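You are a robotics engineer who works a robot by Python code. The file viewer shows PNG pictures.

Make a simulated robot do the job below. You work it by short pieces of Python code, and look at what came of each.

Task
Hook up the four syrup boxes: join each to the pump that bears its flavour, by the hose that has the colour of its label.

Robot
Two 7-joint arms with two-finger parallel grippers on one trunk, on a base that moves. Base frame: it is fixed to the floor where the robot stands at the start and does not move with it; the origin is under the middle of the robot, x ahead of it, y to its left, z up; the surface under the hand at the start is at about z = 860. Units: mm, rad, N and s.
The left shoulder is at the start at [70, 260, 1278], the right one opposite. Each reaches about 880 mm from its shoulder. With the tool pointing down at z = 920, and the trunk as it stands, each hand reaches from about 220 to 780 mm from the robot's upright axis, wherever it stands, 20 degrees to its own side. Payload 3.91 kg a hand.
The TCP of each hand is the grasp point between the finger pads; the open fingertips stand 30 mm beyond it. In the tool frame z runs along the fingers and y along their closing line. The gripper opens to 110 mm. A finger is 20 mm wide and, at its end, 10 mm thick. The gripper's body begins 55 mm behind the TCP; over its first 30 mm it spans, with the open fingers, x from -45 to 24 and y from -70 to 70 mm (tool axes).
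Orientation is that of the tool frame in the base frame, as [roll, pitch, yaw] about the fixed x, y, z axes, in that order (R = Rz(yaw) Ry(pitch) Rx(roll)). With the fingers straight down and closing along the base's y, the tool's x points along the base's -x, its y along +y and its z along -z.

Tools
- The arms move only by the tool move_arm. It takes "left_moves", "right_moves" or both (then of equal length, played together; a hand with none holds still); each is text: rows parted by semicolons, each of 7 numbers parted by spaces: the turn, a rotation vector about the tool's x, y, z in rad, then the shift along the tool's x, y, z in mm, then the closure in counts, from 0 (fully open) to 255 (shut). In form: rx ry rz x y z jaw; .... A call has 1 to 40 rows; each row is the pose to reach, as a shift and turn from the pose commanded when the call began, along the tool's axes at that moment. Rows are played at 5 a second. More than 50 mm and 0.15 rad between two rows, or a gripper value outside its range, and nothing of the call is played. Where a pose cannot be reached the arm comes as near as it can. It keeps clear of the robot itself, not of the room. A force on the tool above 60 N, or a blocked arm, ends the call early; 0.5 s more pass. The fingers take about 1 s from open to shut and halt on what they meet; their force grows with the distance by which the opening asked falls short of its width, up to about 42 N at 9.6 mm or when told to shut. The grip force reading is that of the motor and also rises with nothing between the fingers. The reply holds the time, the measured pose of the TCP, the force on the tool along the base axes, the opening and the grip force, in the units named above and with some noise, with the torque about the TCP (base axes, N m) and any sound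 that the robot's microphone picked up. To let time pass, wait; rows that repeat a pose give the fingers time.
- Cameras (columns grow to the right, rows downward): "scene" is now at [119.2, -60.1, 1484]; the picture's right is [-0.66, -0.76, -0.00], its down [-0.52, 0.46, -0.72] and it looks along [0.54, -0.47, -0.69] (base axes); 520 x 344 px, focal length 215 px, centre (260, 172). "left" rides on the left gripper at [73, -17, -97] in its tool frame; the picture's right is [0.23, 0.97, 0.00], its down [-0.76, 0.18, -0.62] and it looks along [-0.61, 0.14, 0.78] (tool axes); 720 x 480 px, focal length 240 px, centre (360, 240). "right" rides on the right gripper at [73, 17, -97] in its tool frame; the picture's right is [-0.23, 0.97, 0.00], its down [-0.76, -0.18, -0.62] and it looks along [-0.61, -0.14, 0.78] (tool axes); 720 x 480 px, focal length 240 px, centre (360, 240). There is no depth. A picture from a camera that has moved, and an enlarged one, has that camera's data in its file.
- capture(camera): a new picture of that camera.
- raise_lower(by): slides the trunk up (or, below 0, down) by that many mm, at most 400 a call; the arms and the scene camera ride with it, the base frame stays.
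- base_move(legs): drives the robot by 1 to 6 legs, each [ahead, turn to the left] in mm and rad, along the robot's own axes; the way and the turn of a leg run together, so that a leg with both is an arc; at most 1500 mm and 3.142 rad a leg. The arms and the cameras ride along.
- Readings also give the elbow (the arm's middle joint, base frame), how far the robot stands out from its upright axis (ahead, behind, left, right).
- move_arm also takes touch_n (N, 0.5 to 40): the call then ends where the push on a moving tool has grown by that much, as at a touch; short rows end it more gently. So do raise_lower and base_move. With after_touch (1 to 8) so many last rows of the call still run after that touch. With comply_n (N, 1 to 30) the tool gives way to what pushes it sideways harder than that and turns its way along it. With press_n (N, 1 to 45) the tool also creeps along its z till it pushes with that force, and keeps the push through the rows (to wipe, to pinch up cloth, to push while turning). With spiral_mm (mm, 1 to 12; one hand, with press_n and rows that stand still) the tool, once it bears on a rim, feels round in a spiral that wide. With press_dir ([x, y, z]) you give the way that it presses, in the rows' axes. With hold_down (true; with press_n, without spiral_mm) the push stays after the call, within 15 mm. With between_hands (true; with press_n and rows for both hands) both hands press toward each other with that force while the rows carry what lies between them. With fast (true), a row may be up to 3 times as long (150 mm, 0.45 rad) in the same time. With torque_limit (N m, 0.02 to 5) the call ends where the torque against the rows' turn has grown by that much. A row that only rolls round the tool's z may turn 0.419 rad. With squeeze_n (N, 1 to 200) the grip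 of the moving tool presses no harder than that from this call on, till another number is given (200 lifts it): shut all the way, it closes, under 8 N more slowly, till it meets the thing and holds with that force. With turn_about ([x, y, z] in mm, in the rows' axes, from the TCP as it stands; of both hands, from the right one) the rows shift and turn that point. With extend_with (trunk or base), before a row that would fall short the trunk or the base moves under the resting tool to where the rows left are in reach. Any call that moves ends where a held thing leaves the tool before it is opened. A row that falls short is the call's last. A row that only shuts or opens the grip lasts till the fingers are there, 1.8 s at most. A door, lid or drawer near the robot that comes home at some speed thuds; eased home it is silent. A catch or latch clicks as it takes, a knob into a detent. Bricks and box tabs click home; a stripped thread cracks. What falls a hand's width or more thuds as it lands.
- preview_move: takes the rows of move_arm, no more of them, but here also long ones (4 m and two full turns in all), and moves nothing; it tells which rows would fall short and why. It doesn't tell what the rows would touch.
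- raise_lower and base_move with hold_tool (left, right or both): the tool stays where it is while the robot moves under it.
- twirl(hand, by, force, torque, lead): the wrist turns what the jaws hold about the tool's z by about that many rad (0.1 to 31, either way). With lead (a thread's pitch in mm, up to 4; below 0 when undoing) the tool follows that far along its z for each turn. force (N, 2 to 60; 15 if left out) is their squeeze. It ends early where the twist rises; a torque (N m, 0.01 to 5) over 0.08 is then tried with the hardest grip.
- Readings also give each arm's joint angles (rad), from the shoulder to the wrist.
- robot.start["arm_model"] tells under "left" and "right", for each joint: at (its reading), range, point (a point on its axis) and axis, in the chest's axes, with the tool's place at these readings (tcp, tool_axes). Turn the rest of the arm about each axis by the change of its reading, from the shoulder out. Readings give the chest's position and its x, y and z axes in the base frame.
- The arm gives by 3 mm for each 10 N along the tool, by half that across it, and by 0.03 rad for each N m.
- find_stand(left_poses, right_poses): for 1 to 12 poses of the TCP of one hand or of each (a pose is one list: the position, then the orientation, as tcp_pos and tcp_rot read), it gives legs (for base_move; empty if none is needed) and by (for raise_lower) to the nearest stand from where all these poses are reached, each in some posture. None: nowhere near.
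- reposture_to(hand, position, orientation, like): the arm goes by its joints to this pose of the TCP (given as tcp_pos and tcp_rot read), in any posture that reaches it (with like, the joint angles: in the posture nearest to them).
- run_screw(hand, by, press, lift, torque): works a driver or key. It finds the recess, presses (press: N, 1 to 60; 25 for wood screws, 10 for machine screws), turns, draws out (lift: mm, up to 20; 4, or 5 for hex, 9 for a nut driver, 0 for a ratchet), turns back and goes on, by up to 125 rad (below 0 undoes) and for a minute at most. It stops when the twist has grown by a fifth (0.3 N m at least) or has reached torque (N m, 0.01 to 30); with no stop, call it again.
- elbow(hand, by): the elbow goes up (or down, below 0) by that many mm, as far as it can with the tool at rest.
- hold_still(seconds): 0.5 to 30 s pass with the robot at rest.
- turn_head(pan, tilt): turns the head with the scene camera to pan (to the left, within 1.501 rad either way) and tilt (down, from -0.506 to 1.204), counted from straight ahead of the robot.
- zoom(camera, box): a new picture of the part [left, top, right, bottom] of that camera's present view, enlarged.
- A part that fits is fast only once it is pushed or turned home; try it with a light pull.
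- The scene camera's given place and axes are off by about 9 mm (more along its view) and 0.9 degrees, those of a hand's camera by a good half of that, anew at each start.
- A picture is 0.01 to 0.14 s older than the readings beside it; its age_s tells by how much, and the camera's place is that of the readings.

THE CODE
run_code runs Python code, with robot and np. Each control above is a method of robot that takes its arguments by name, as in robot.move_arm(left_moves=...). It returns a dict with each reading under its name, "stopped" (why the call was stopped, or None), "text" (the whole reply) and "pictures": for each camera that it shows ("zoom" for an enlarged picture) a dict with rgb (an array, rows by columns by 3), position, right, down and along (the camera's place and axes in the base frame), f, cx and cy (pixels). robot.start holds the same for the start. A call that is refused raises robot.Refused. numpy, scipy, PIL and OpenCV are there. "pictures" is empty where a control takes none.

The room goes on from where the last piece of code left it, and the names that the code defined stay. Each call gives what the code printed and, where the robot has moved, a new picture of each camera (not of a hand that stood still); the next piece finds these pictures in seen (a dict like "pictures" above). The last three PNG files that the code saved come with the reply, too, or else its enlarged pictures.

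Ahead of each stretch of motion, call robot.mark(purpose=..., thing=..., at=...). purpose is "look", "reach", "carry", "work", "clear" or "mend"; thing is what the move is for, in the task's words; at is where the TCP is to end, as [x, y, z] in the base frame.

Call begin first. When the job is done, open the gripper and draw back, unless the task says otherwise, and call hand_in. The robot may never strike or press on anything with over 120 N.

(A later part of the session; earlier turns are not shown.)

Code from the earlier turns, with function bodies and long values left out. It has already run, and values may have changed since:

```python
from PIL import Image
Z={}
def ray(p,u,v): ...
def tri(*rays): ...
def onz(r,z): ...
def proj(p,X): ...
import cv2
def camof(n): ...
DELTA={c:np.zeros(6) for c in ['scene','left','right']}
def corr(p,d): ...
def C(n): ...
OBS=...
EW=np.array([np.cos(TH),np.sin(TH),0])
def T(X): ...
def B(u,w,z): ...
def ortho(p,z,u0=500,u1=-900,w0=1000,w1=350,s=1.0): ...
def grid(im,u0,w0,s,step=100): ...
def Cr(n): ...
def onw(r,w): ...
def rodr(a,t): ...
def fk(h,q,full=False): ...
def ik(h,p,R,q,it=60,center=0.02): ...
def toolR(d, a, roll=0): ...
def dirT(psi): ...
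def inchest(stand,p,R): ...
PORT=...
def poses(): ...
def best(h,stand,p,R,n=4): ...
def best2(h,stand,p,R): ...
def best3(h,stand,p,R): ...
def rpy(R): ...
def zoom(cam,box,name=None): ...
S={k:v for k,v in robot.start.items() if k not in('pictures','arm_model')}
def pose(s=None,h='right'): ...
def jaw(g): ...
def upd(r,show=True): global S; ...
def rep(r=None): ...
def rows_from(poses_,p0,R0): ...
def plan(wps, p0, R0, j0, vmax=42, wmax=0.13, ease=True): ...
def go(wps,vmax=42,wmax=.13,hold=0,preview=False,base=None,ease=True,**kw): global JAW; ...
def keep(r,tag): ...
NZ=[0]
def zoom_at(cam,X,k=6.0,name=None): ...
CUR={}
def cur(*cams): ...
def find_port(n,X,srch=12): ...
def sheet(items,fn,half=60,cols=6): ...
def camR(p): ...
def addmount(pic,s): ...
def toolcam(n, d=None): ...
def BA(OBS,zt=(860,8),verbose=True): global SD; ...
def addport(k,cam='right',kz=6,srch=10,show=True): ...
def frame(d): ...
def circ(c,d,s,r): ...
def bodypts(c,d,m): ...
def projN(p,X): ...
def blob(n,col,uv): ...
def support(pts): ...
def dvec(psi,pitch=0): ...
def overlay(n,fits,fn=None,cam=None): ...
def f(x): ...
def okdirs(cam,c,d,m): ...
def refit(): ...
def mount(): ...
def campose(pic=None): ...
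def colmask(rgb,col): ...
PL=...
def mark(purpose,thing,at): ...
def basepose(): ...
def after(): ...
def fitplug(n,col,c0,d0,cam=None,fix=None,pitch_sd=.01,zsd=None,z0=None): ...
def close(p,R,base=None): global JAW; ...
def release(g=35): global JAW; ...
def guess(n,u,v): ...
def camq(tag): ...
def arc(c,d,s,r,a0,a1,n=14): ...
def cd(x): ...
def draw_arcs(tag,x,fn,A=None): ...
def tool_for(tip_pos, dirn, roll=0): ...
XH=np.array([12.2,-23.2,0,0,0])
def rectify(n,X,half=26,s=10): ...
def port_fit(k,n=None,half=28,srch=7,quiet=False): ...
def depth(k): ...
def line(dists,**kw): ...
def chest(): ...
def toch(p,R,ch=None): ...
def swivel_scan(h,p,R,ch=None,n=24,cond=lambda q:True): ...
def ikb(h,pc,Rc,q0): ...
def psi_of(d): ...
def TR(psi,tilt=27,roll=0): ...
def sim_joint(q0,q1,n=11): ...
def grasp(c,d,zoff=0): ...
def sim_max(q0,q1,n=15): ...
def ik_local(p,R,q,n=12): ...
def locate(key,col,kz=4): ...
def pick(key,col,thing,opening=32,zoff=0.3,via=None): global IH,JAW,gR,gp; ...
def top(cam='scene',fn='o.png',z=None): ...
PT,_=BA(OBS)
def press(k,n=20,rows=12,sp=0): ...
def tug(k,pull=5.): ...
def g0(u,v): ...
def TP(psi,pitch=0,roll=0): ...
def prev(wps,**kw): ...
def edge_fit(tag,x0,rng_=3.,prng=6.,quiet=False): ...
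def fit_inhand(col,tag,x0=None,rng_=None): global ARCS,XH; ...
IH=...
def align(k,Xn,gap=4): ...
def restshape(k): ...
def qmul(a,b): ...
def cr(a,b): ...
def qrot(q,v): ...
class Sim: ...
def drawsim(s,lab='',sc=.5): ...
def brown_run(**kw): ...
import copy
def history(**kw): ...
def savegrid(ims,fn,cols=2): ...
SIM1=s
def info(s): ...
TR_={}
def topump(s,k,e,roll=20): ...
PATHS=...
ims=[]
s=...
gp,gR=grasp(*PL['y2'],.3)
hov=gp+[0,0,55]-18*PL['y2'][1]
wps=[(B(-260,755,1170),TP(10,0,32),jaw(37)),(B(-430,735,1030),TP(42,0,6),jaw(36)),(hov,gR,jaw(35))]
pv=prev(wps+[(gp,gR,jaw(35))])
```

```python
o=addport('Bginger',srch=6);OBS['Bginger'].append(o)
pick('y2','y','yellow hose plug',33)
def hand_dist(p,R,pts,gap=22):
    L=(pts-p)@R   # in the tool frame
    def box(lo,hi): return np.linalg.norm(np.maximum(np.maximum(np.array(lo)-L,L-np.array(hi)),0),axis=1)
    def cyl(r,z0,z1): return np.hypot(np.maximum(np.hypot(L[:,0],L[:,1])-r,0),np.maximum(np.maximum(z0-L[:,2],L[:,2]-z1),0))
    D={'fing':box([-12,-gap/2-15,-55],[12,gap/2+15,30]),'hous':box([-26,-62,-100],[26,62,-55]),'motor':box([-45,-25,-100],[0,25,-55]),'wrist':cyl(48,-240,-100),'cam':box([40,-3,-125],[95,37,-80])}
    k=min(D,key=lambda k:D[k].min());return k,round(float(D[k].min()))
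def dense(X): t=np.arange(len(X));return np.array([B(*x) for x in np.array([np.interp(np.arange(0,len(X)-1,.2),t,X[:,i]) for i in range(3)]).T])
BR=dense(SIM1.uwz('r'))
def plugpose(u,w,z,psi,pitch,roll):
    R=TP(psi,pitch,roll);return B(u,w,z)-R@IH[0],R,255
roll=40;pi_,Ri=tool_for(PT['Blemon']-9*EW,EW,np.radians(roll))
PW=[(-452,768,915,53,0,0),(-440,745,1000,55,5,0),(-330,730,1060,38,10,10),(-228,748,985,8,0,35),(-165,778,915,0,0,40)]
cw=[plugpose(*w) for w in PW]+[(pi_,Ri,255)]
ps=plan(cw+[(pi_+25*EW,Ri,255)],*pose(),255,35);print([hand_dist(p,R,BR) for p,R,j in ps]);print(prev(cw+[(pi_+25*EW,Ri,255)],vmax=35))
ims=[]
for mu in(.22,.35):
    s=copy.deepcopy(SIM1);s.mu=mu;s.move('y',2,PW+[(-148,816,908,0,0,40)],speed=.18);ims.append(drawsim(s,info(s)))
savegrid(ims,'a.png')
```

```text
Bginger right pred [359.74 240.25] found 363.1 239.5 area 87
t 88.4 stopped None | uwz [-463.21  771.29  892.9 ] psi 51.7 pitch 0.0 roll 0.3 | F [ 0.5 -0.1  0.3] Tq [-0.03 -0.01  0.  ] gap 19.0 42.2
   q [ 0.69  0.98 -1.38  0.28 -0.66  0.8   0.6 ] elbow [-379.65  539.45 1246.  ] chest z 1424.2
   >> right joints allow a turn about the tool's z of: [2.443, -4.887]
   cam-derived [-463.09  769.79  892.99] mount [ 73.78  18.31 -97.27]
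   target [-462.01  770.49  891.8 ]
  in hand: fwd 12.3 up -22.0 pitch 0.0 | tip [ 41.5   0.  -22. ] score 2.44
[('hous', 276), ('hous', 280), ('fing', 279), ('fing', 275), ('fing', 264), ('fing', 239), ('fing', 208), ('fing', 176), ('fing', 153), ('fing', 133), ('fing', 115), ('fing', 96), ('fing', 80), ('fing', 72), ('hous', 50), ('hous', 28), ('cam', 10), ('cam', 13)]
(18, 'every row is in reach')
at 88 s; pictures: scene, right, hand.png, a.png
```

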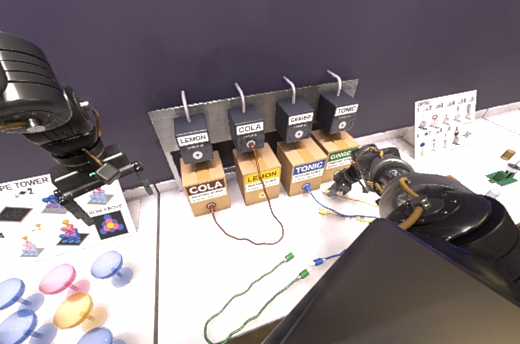

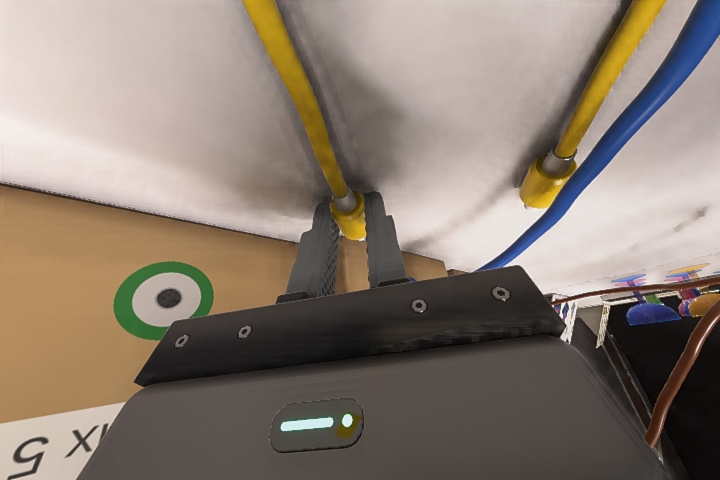

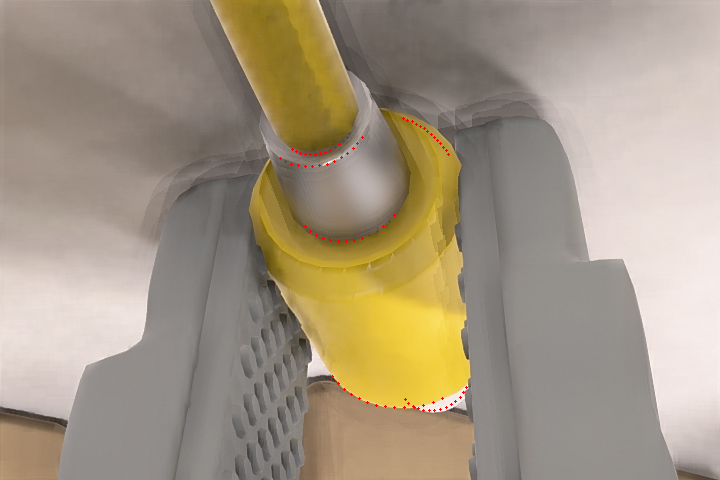

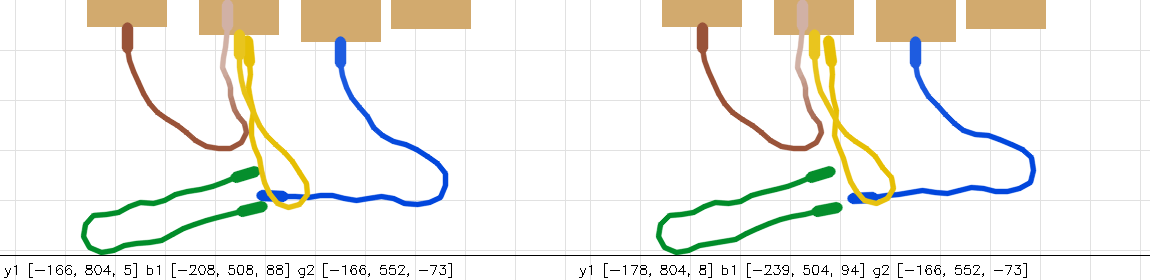

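```python
roll=46;pi_,Ri=tool_for(PT['Blemon']-9*EW,EW,np.radians(roll))
PW=[(-452,768,915,52,0,0),(-443,748,1000,48,5,0),(-350,730,1060,26,10,12),(-235,745,985,1,0,38),(-165,780,915,0,0,46)]
cw=[plugpose(*w) for w in PW]+[(pi_,Ri,255)]
ps=plan(cw+[(pi_+25*EW,Ri,255)],*pose(),255,35);print([hand_dist(p,R,BR) for p,R,j in ps][-5:]);pv=prev(cw+[(pi_+25*EW,Ri,255)],vmax=35);print(pv)
res=[]
for mu in(.22,.35):
    s=copy.deepcopy(SIM1);s.mu=mu;s.move('y',2,PW+[(-148,816,908,0,0,46)],speed=.18);print(info(s));res.append(s.plug('y',1)[0])
if 'every row' in pv[1] and max(res)<-215:
    mark('carry','yellow hose plug to the lemon box',pi_)
    r=go(cw,vmax=35,base=basepose());after()
    IH=fit_inhand('y','h_71',XH);Xn,n=port_fit('Blemon',srch=5);top()
```

```text
[('fing', 74), ('hous', 54), ('hous', 36), ('cam', 15), ('cam', 19)]
(18, 'every row is in reach')
y1 [-251, 791, -26] b1 [-179, 529, 89] g2 [-164, 552, -74]
y1 [-268, 791, -26] b1 [-235, 507, 98] g2 [-166, 552, -73]
t 92.5 stopped None | uwz [-163.58  779.36  920.9 ] psi 0.2 pitch 0.2 roll 45.6 | F [-0.22 -0.78  0.5 ] Tq [-0.   -0.01  0.08] gap 19.0 41.9
   q [ 0.25  0.99 -0.7   1.35 -0.36  0.13  1.97] elbow [-414.9   472.69 1210.2 ] chest z 1422.8
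   >> right joints allow a turn about the tool's z of: [2.094, -5.585]
   cam-derived [-164.56  778.23  921.73] mount [ 73.6   17.1  -98.38]
  in hand: fwd 12.3 up -22.1 pitch 0.0 | tip [ 41.5   0.  -22.1] score 1.91
  port Blemon [-147.89  830.78  909.33] scale 1.000 | tip [-148.46  819.84  906.32] dir [0. 1. 0.] | port-tip [ 0.57 10.94  3.  ]
at 93 s; pictures: scene, right, hand.png, port.png, o.png
```

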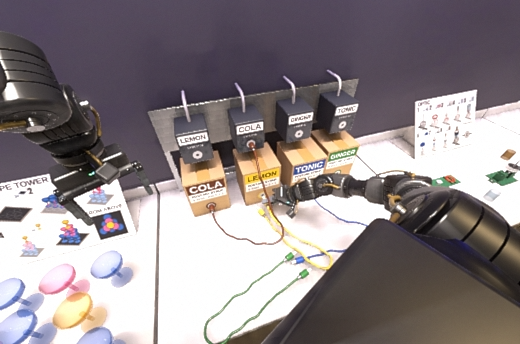

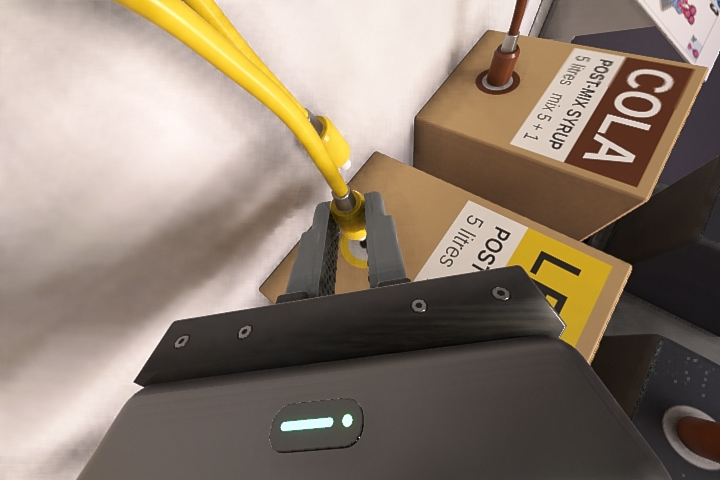

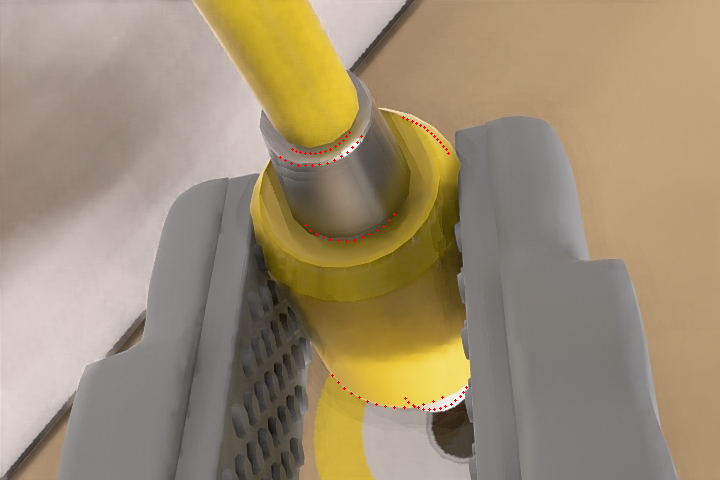

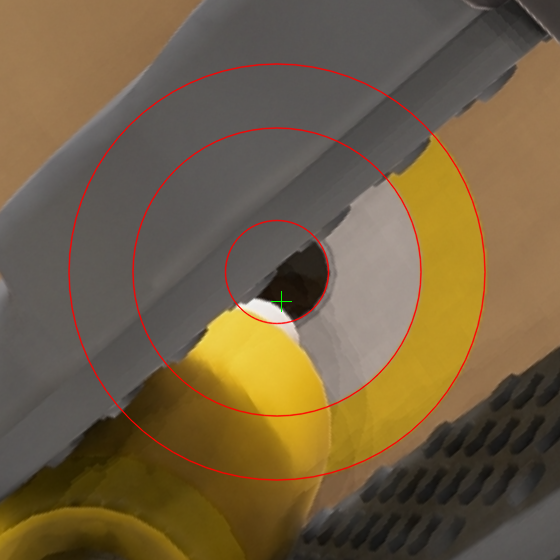

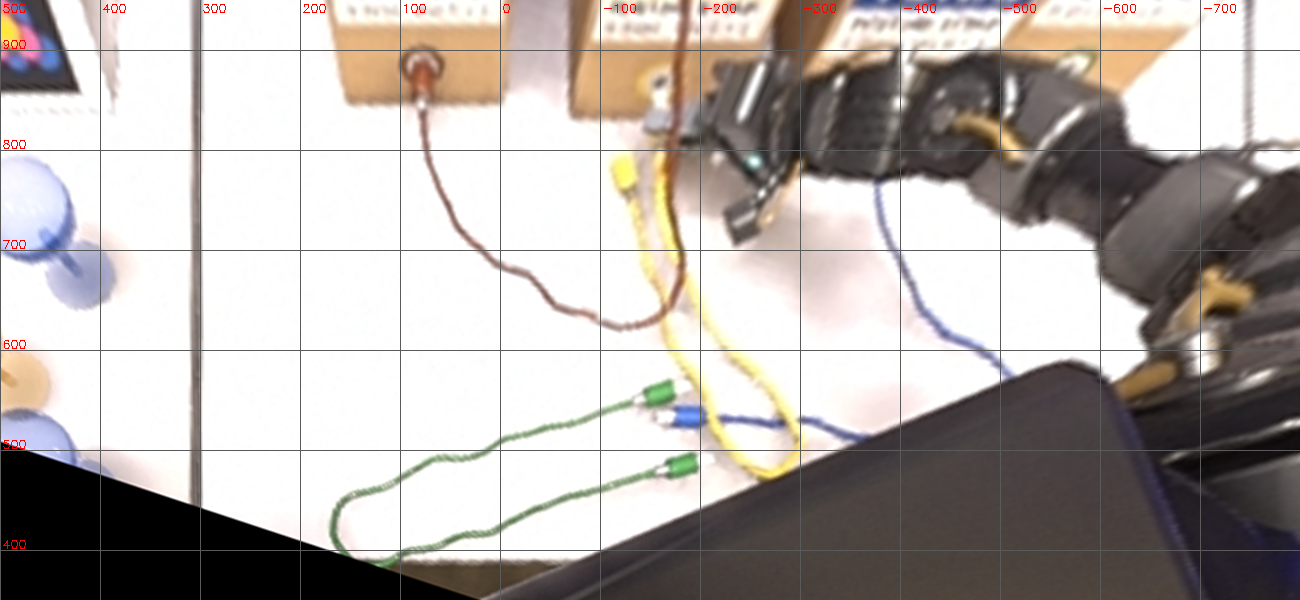

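```python
PL['y1']=(g0(335,142),dirT(np.radians(12)));print(T(PL['y1'][0]))
mark('work','yellow hose plug into the lemon box',tool_for(Xn+15*EW,EW,np.radians(roll))[0])
align('Blemon',Xn,5);Xn,n=port_fit('Blemon',srch=4)
```

```text
[-115.26  776.17  869.3 ]
t 93.3 stopped None | uwz [-161.51  785.33  925.1 ] psi 0.2 pitch -0.0 roll 45.5 | F [-0.42  0.29 -0.4 ] Tq [-0.01 -0.02  0.04] gap 19.0 42.0
   q [ 0.27  0.98 -0.7   1.34 -0.37  0.13  1.97] elbow [-413.57  474.84 1209.7 ] chest z 1423.2
   >> right joints allow a turn about the tool's z of: [2.094, -5.76]
   cam-derived [-164.36  784.72  924.05] mount [ 73.03  14.29 -98.27]
  port Blemon [-149.19  830.78  908.83] scale 1.010 | tip [-148.43  826.07  908.71] dir [ 0.01  1.   -0.  ] | port-tip [-0.76  4.71  0.11]
at 94 s; pictures: scene, right, port.png
```

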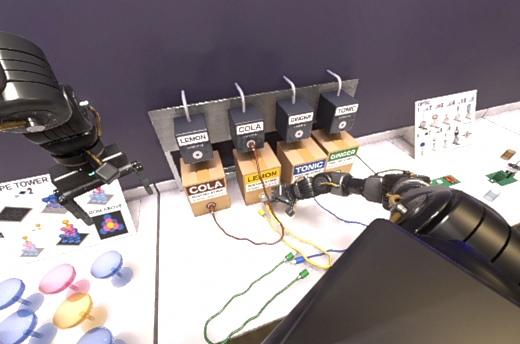

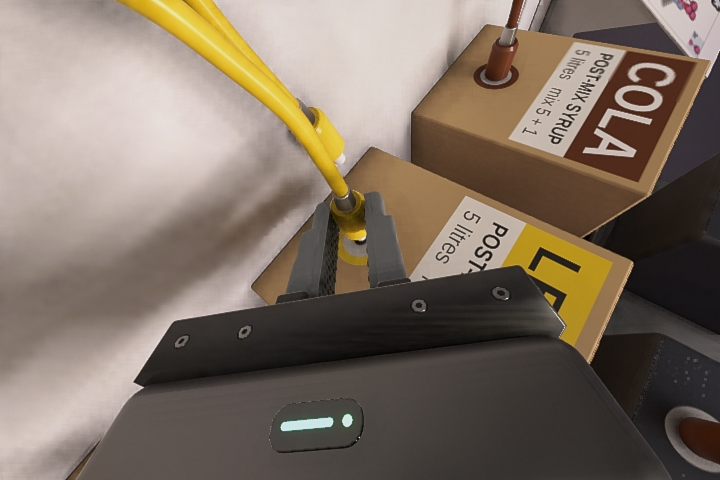

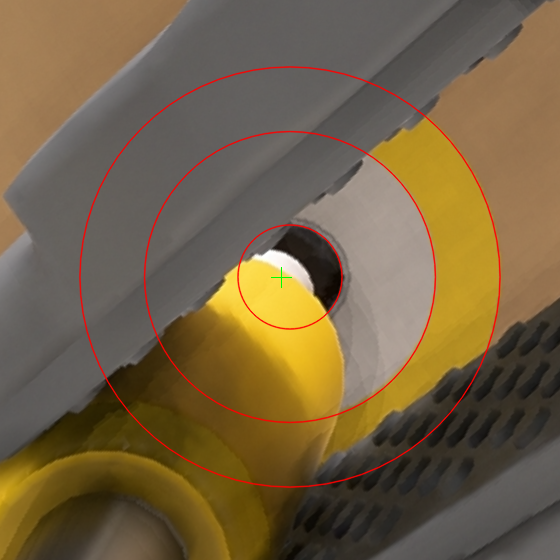

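```python
def tipdepth(k):
    cp,cR=campose();return (cp+cR@(IH[0]+29.2*IH[1])-PT[k])@EW
def tug(k,pull=6.):
    f0=T(S['right_force'])[1];dist=(abs(min(f0,0))+pull)/2.1;n=max(2,int(np.ceil(dist/2.2)))
    r=line([-dist*(i+1)/n for i in range(n)]+[-dist]*2);depth(k);print('   mean force uwz',T(r['right_mean force']))
    NZ[0]+=1;tag='h_%d'%NZ[0];zoom('right',[288,172,408,252],tag);draw_arcs(tag,XH,'hand.png');return r
r=press('Blemon',20,12)
if 'snap' in r['text']: r=tug('Blemon')
top()
```

```text
t 96.5 stopped None | uwz [-163.91  804.44  926.3 ] psi 0.6 pitch -0.3 roll 45.7 | F [ -2.99 -19.02   3.4 ] Tq [0.08 0.01 0.15] gap 19.0 41.9
   q [ 0.35  0.95 -0.72  1.23 -0.43  0.18  1.94] elbow [-394.31  491.81 1211.  ] chest z 1422.3
   >> left_mean force: [-0.08, 0.02, 0.07]
   >> right_mean force: [-11.0, 1.85, 1.81]
   >> right joints allow a turn about the tool's z of: [5.585, -5.76]
   >> heard: snap
   cam-derived [-164.77  804.24  925.13] mount [ 73.47  15.56 -96.64]
   tip - port (u,w,z) [-0.26 14.71  1.01]
t 98.2 stopped None | uwz [-163.88  803.99  926.  ] psi -0.1 pitch 0.4 roll 45.9 | F [-2.23  3.21  1.9 ] Tq [-0.05 -0.05 -0.09] gap 18.9 42.1
   q [ 0.32  0.96 -0.7   1.26 -0.4   0.16  1.95] elbow [-401.48  485.82 1207.9 ] chest z 1422.9
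   >> left_mean force: [0.23, 0.11, 0.16]
   >> right_mean force: [1.08, -3.25, 2.04]
   >> right joints allow a turn about the tool's z of: [5.76, -5.76]
   cam-derived [-163.94  803.53  923.82] mount [ 74.58  15.51 -95.41]
   tip - port (u,w,z) [-0.04 14.45  0.29]
   mean force uwz [-2.58  2.25  2.04]
at 98 s; pictures: scene, right, hand.png, o.png
```

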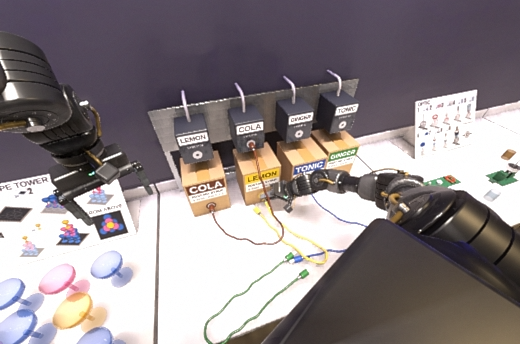

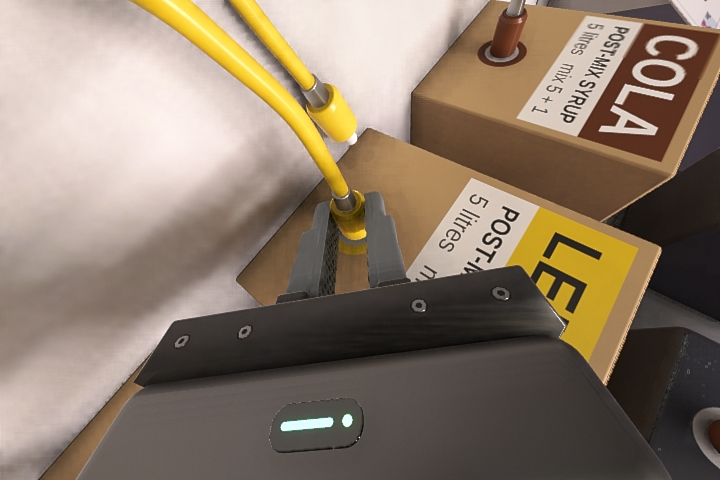

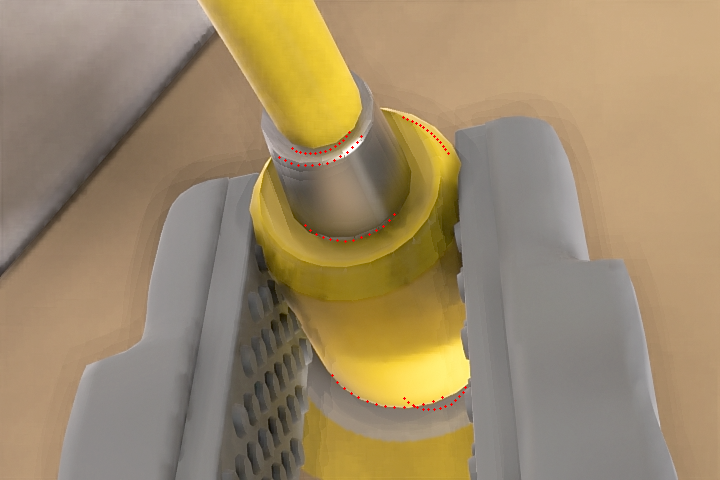

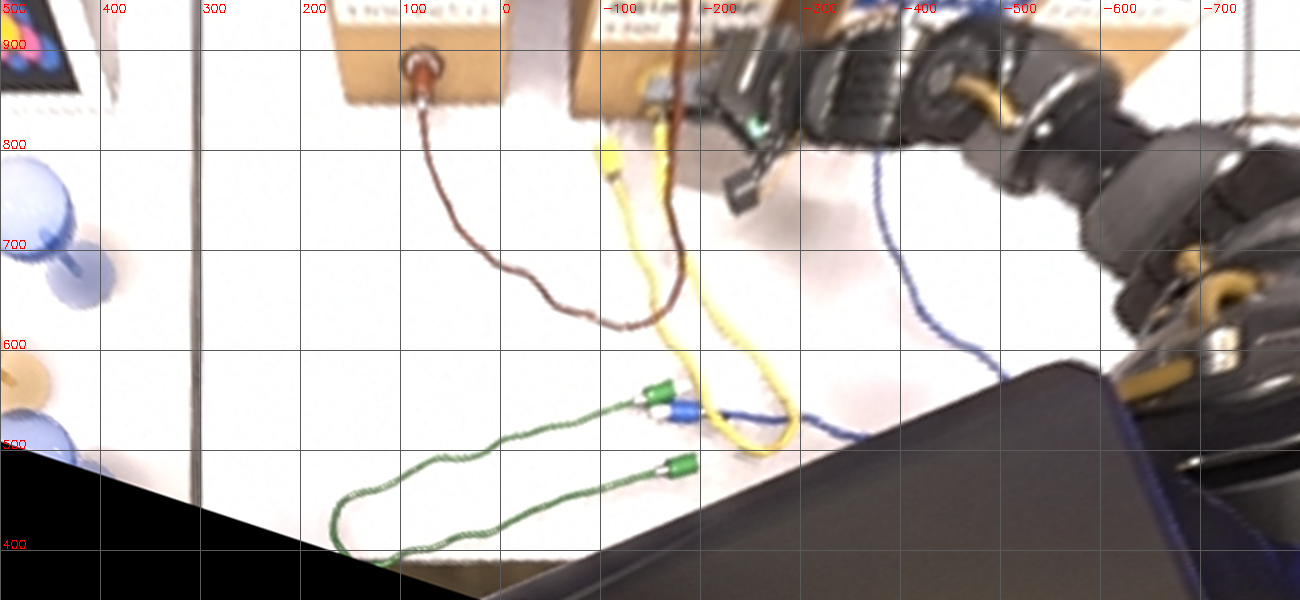

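```python
r=line([-1.1,-2.2,-2.2,-2.2]);depth('Blemon');print(T(r['right_mean force']))
PL['y1']=(g0(333,113),dirT(np.radians(15)));locate('y1','y',4)
print(SIM1.uwz('r')[:16].round())
# model loop against real pictures
ims=[]
for n in('0',):
    c=corr(CUR['scene'],DELTA['scene'])
zoom('scene',[190,120,340,260],'s_12');im=cv2.resize(Z['s_12']['rgb'],(1040,688))
cv2.polylines(im,[(projN(C('s_12'),BR)*2).astype('i4')],False,(0,255,255),1,cv2.LINE_AA);Image.fromarray(im).save('a.png')
n=[k for k in Z if k.startswith('z')][-1]
```

```text
t 99.1 stopped None | uwz [-163.79  803.96  926.  ] psi -0.2 pitch 0.4 roll 45.7 | F [-2.43  4.81 -1.1 ] Tq [-0.08 -0.07 -0.09] gap 18.9 42.6
   q [ 0.32  0.96 -0.7   1.26 -0.4   0.16  1.95] elbow [-401.48  485.82 1207.9 ] chest z 1422.3
   >> left_mean force: [0.58, -0.08, 0.12]
   >> right_mean force: [4.32, -3.49, -0.77]
   >> right joints allow a turn about the tool's z of: [5.76, -5.76]
   cam-derived [-163.91  803.47  923.78] mount [ 74.43  15.33 -95.57]
   tip - port (u,w,z) [-0.05 14.4   0.23]
[-1.55  5.33 -0.77]
  fit z65 [-106.73  788.    868.41] [18.78 -0.08] rms 0.39
   y1 [-107.41  787.16  869.3 ] 18.779432719107223
[[-124.  891. 1148.]
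 [-124.  848. 1148.]
 [-122.  824. 1140.]
 [-121.  804. 1125.]
 [-118.  784. 1110.]
 [-116.  765. 1094.]
 [-121.  751. 1075.]
 [-127.  739. 1054.]
 [-130.  725. 1034.]
 [-132.  710. 1014.]
 [-135.  695.  995.]
 [-139.  680.  976.]
 [-148.  666.  957.]
 [-160.  653.  940.]
 [-163.  634.  924.]
 [-153.  615.  914.]]
at 99 s; pictures: scene, c.png, a.png
```

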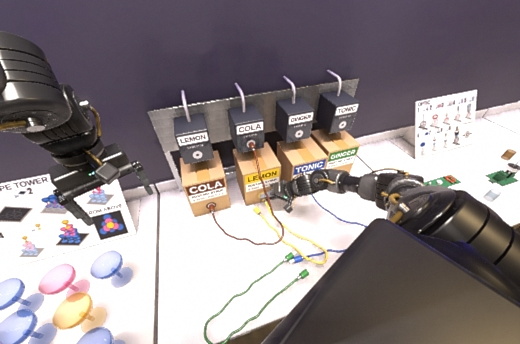

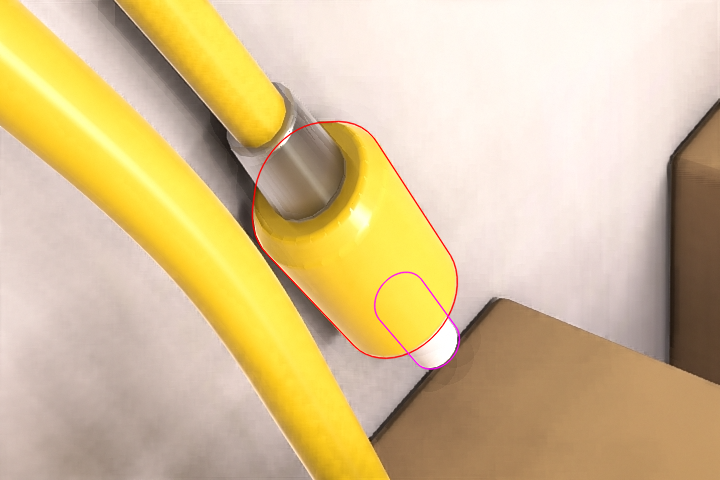

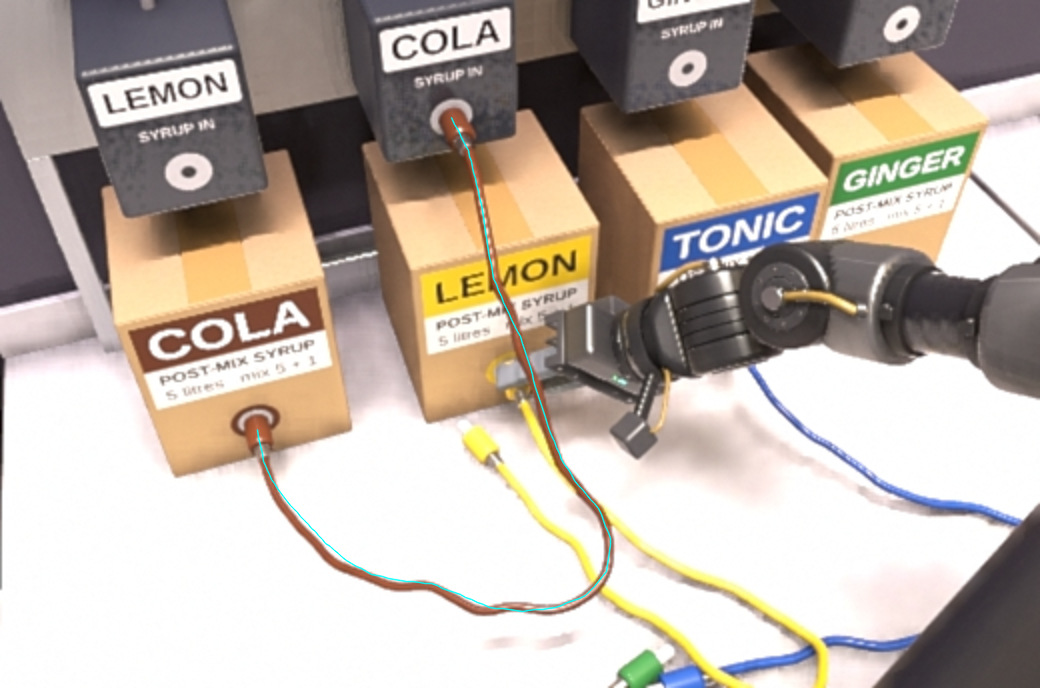

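```python
p0,R0=basepose();gp,gR=grasp(*PL['y1'],.3);up=p0-34*R0[:,2]-6*EW
hov=B(-112,772,932)
wps=[(up,R0,jaw(36)),(B(-160,776,958),TP(8,0,24),jaw(33)),(B(-118,771,950),TP(17,0,4),jaw(31)),(hov,gR,jaw(31))]
pv=prev(wps+[(gp,gR,jaw(31))],vmax=25);print(pv)
if 'every row' in pv[1]:
    mark('clear','yellow hose plug in the lemon box',up);release(36)
    mark('reach','yellow hose plug',gp)
    r=go(wps,vmax=25,wmax=.11,base=(p0,R0));after();locate('y1','y')
    zoom('scene',[200,130,330,250],'s_13');Image.fromarray(Z['s_13']['rgb']).resize((1040,688)).save('a.png')
```

```text
(11, 'every row is in reach')
t 100.5 stopped None | uwz [-163.75  804.05  926.  ] psi -0.1 pitch 0.4 roll 45.8 | F [-0.81 -0.64  0.  ] Tq [ 0.01 -0.01 -0.02] gap 36.0 0.0
   q [ 0.32  0.96 -0.7   1.26 -0.41  0.16  1.95] elbow [-399.71  486.16 1203.9 ] chest z 1422.2
   >> left_mean force: [0.18, 0.18, -0.08]
   >> right_mean force: [0.79, -0.14, -1.08]
   >> right joints allow a turn about the tool's z of: [5.76, -5.76]
t 103.6 stopped None | uwz [-110.61  768.11  933.4 ] psi 19.2 pitch -0.5 roll 0.3 | F [ 0.51 -0.32  0.1 ] Tq [0.05 0.06 0.  ] gap 31.0 0.0
   q [ 0.58  0.89 -0.92  1.58 -0.81 -0.71  1.74] elbow [-360.16  532.14 1218.  ] chest z 1422.1
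   >> right joints allow a turn about the tool's z of: [4.014, -5.411]
   cam-derived [-110.54  767.65  933.01] mount [ 73.74  17.63 -96.49]
  fit z66 [-106.73  789.71  867.6 ] [19.06 -0.08] rms 1.75
   y1 [-107.04  787.77  869.3 ] 19.061920339317517
at 104 s; pictures: scene, right, c.png, a.png
```

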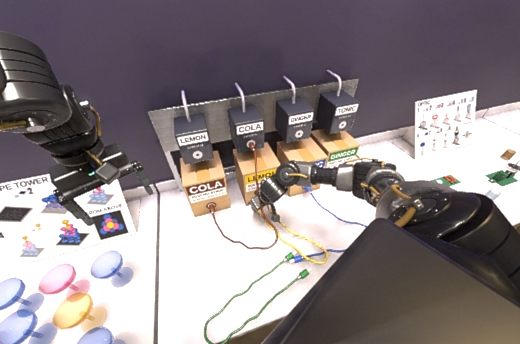

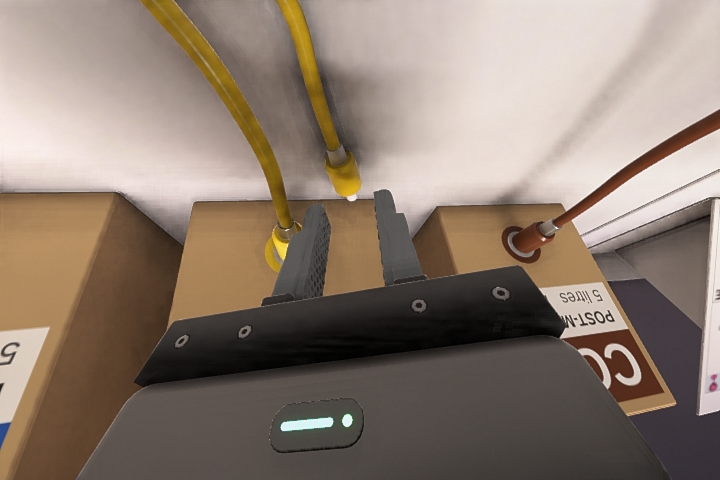

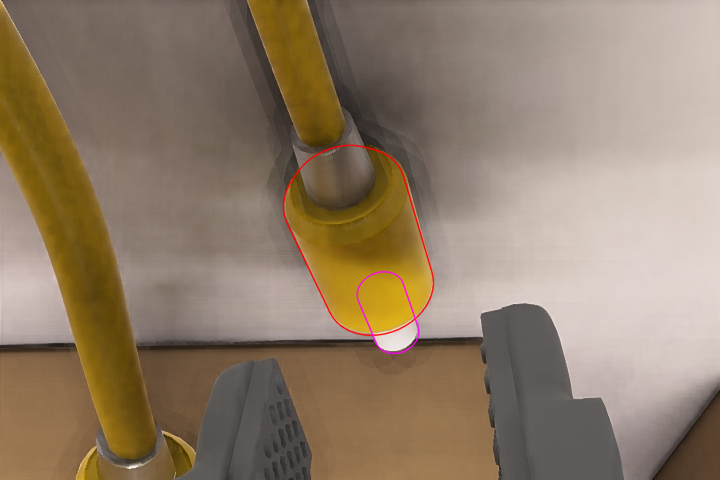

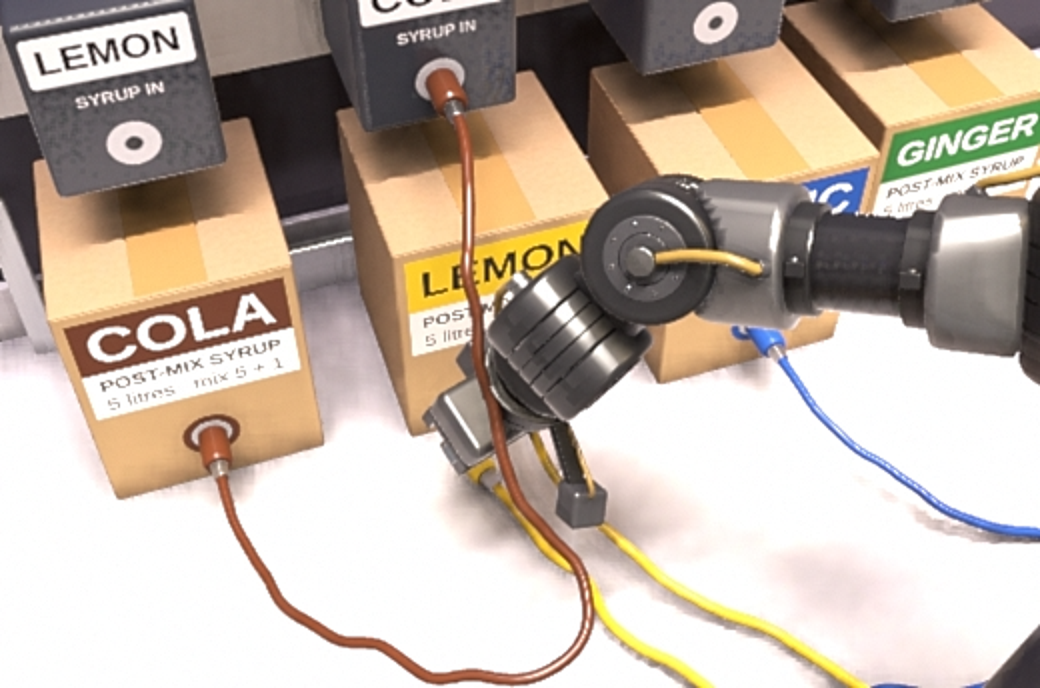

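```python
pick('y1','y','yellow hose plug',31)
s=copy.deepcopy(TR_['C y2 late turn']);s.mu=.25
s.move('y',1,[(-107,787,869.5,19,0,0)]);s.move('b',1,[(-181,537,869.5,90,0,0)],hold=False);SIM2=s;ims=[drawsim(s,'now')]
roll=45
PW=[(-110,778,925,17,0,3),(-175,765,945,8,0,25),(-255,720,1060,0,10,35),(-190,690,1215,10,15,30),(-20,740,1225,8,8,38),(62,830,1156,0,0,45)]
s=copy.deepcopy(SIM2)
for a_,b_ in((0,3),(3,5)):
    s.move('y',1,PW[a_:b_],speed=.18);ims.append(drawsim(s,info(s)))
s.move('y',1,[PW[-1],(76,877,1148,0,0,45)],speed=.18);s.run(.5);ims.append(drawsim(s,info(s)));SIM3=s;savegrid(ims,'a.png')
pi_,Ri=tool_for(PT['Plemon']-9*EW,EW,np.radians(roll))
cw=[plugpose(*w) for w in PW]+[(pi_,Ri,255)]
ps=plan(cw+[(pi_+25*EW,Ri,255)],*pose(),255,35);print([hand_dist(p,R,BR) for p,R,j in ps]);print(prev(cw+[(pi_+25*EW,Ri,255)],vmax=35))
```

```text
t 105.1 stopped None | uwz [-112.62  778.06  892.6 ] psi 19.1 pitch -0.0 roll -0.4 | F [-0.13 -0.05  0.8 ] Tq [0.03 0.03 0.05] gap 19.2 41.4
   q [ 0.56  0.84 -0.98  1.45 -0.65 -0.66  1.6 ] elbow [-345.16  530.41 1204.4 ] chest z 1423.4
   >> right joints allow a turn about the tool's z of: [3.84, -5.411]
   cam-derived [-112.6   776.96  893.81] mount [ 73.56  17.32 -98.3 ]
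   target [-110.86  776.72  891.8 ]
  in hand: fwd 12.3 up -23.5 pitch 0.0 | tip [ 41.5   0.  -23.5] score 2.50
[('wrist', 0), ('hous', 0), ('hous', 0), ('hous', 0), ('hous', 15), ('hous', 50), ('fing', 70), ('fing', 81), ('fing', 96), ('fing', 108), ('fing', 119), ('fing', 131), ('fing', 143), ('fing', 154), ('fing', 148), ('fing', 131), ('fing', 119), ('fing', 115), ('fing', 119), ('fing', 130), ('hous', 119), ('hous', 98), ('hous', 86), ('hous', 83), ('hous', 83), ('hous', 81)]
(26, 'every row is in reach')
at 105 s; pictures: scene, right, hand.png, a.png
```

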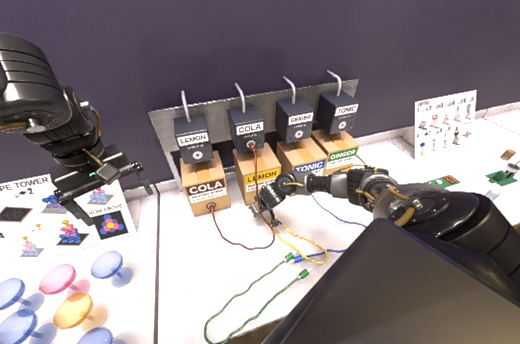

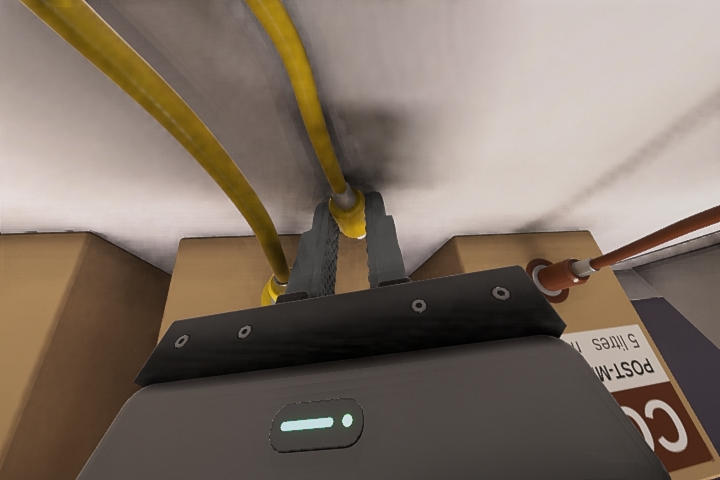

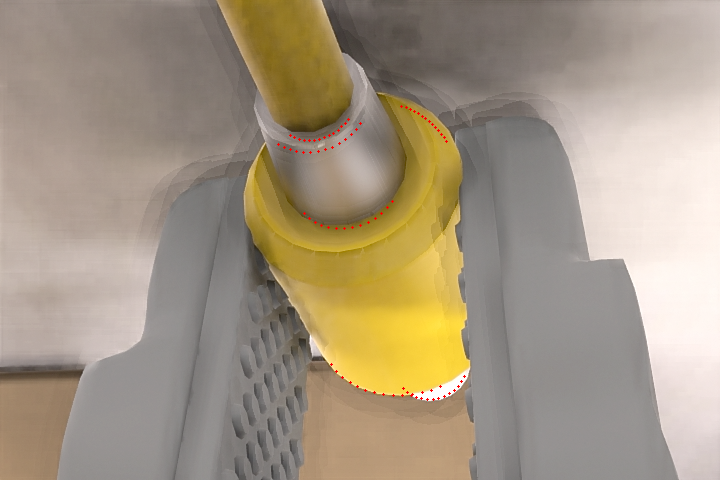

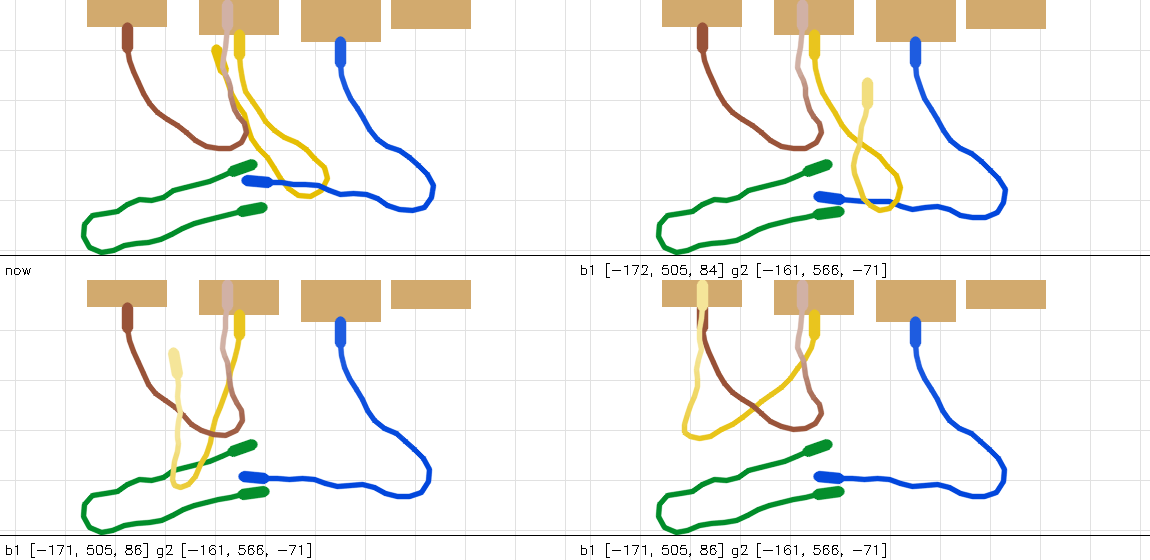

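```python
PW=[(-110,778,925,17,0,3),(-175,765,945,8,0,25),(-255,725,1030,0,8,35),(-195,700,1170,8,14,33),(-20,745,1195,8,8,38),(62,830,1154,0,0,45)]
cw=[plugpose(*w) for w in PW]+[(pi_,Ri,255)]
ps=plan(cw+[(pi_+25*EW,Ri,255)],*pose(),255,35);print([hand_dist(p,R,BR) for p,R,j in ps]);pv=prev(cw+[(pi_+25*EW,Ri,255)],vmax=35);print(pv)
if 'every row' in pv[1]:
    mark('carry','yellow hose plug to the lemon pump',pi_)
    r=go(cw[:3],vmax=30,base=basepose());after()
    zoom('scene',[200,130,350,280],'s_14');Image.fromarray(Z['s_14']['rgb']).resize((1040,688)).save('a.png')
```

```text
[('wrist', 0), ('hous', 0), ('hous', 0), ('hous', 0), ('hous', 12), ('hous', 46), ('fing', 73), ('fing', 84), ('fing', 98), ('fing', 101), ('fing', 107), ('fing', 115), ('fing', 122), ('fing', 121), ('fing', 104), ('fing', 90), ('fing', 84), ('fing', 90), ('fing', 105), ('hous', 102), ('hous', 88), ('hous', 82), ('hous', 82), ('hous', 83), ('hous', 81)]
(25, 'every row is in reach')
t 107.7 stopped None | uwz [-266.76  710.94 1046.2 ] psi -0.2 pitch 7.9 roll 34.9 | F [0.39 0.16 0.8 ] Tq [-0.01  0.04 -0.03] gap 19.2 42.4
   q [-0.12  1.57 -0.76  1.89  0.13 -0.05  2.15] elbow [-502.97  449.1  1395.5 ] chest z 1422.9
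   >> right joints allow a turn about the tool's z of: [0.698, -5.061]
   cam-derived [-267.44  710.12 1045.06] mount [ 74.23  16.08 -96.77]
at 108 s; pictures: scene, right, a.png
```

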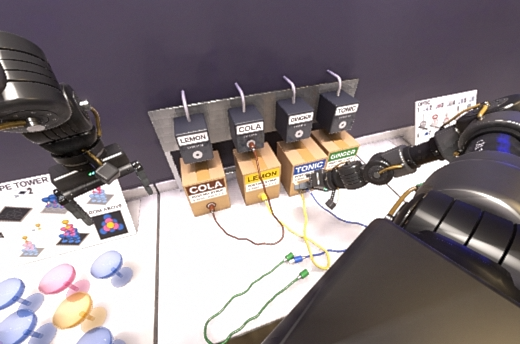

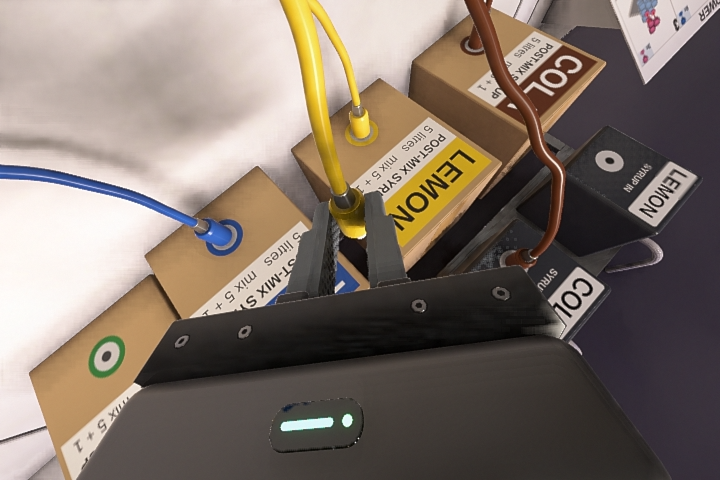

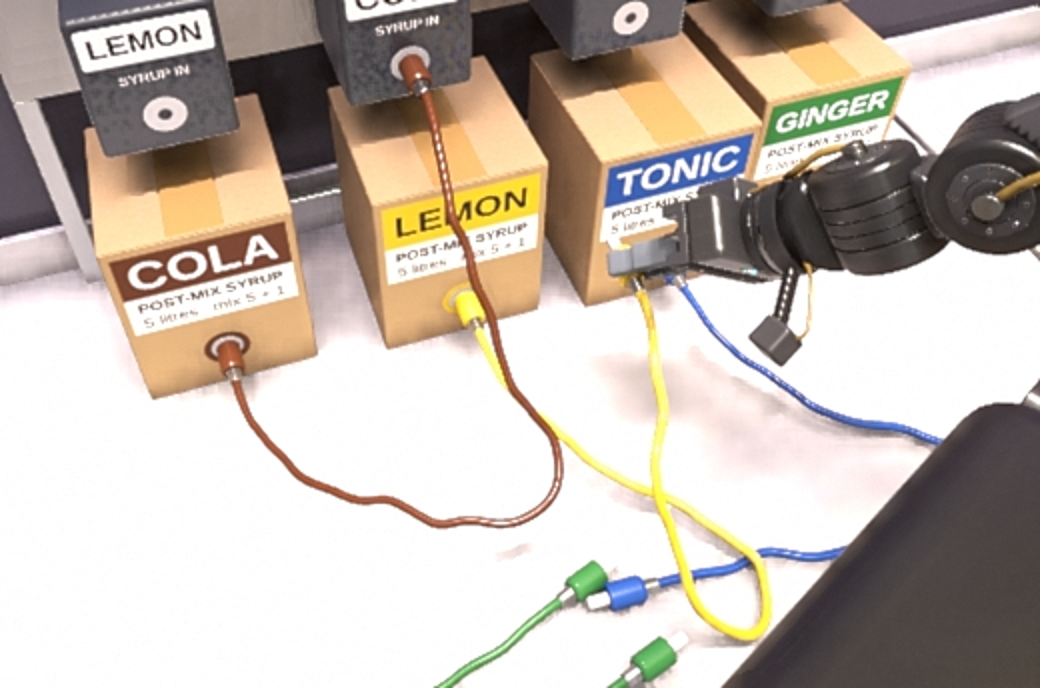

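```python
o=addport('Plemon',srch=8);OBS['Plemon'].append(o)
o=addport('Bginger',srch=8);OBS['Bginger'].append(o)
n=zoom_at('scene',PT['Pginger']);u,v,ar=find_port(n,PT['Pginger']);OBS['Pginger'].append((n,u,v))
PT,_=BA(OBS);print({k:T(PT[k]) for k in PORT})
IH=fit_inhand('y','h_80',XH)
pi_,Ri=tool_for(PT['Plemon']-9*EW,EW,np.radians(roll))
cw=[plugpose(*w) for w in [(-225,705,1150,5,13,33),(-130,715,1200,8,12,35),(0,760,1190,6,6,40),(68,835,1151,0,0,45)]]+[(pi_,Ri,255)]
pv=prev(cw+[(pi_+25*EW,Ri,255)],vmax=35);print(pv)
if 'every row' in pv[1]:
    r=go(cw,vmax=35,base=basepose());after()
    IH=fit_inhand('y','h_81',XH);Xn,n=port_fit('Plemon',srch=5)
```

```text
Plemon right pred [364.23 241.27] found 363.4 242.1 area 81
Bginger right pred [362.45 241.35] found 370.6 242.9 area 84
rms 0.46228029464743603 zt 858.2899183120836 +- 0.7126512717244722
{'scene': (array([-2.05,  1.12, -4.02]), array([ 0.5 , -0.66,  0.8 ])), 'left': (array([-4.12, -0.57,  6.13]), array([-0.12, -0.04, -0.47])), 'right': (array([ 2.35, -1.56, -8.57]), array([-0.07,  1.05,  0.36]))}
bad []
{'Bcola': array([ 76.13, 846.42, 908.57]), 'Blemon': array([-148.26,  830.92,  908.67]), 'Btonic': array([-351.52,  816.68,  908.88]), 'Bginger': array([-531.29,  843.9 ,  909.51]), 'Plemon': array([  76.34,  892.36, 1147.77]), 'Pcola': array([-124.07,  891.52, 1148.07]), 'Pginger': array([-323.  ,  889.36, 1149.61]), 'Ptonic': array([-523.67,  889.77, 1149.03])}
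  in hand: fwd 12.3 up -23.4 pitch 0.0 | tip [ 41.5   0.  -23.4] score 2.80
(17, 'every row is in reach')
t 112.5 stopped None | uwz [  60.23  840.92 1165.2 ] psi 0.0 pitch 0.3 roll 45.1 | F [ 0.45  0.03 -0.4 ] Tq [-0.07 -0.01  0.01] gap 19.2 41.9
   q [ 0.83  0.7  -0.58  1.62 -1.03 -0.47  2.41] elbow [-284.06  592.08 1237.9 ] chest z 1422.8
   >> right joints allow a turn about the tool's z of: [0.698, -5.76]
   cam-derived [  58.74  839.93 1162.83] mount [ 74.37  14.46 -96.6 ]
  in hand: fwd 12.3 up -23.6 pitch 0.0 | tip [ 41.5   0.  -23.6] score 2.25
  port Plemon [  75.84  892.36 1146.57] scale 1.020 | tip [  75.09  881.87 1146.18] dir [-0.    1.    0.01] | port-tip [ 0.74 10.49  0.4 ]
at 114 s; pictures: scene, right, hand.png, port.png
```

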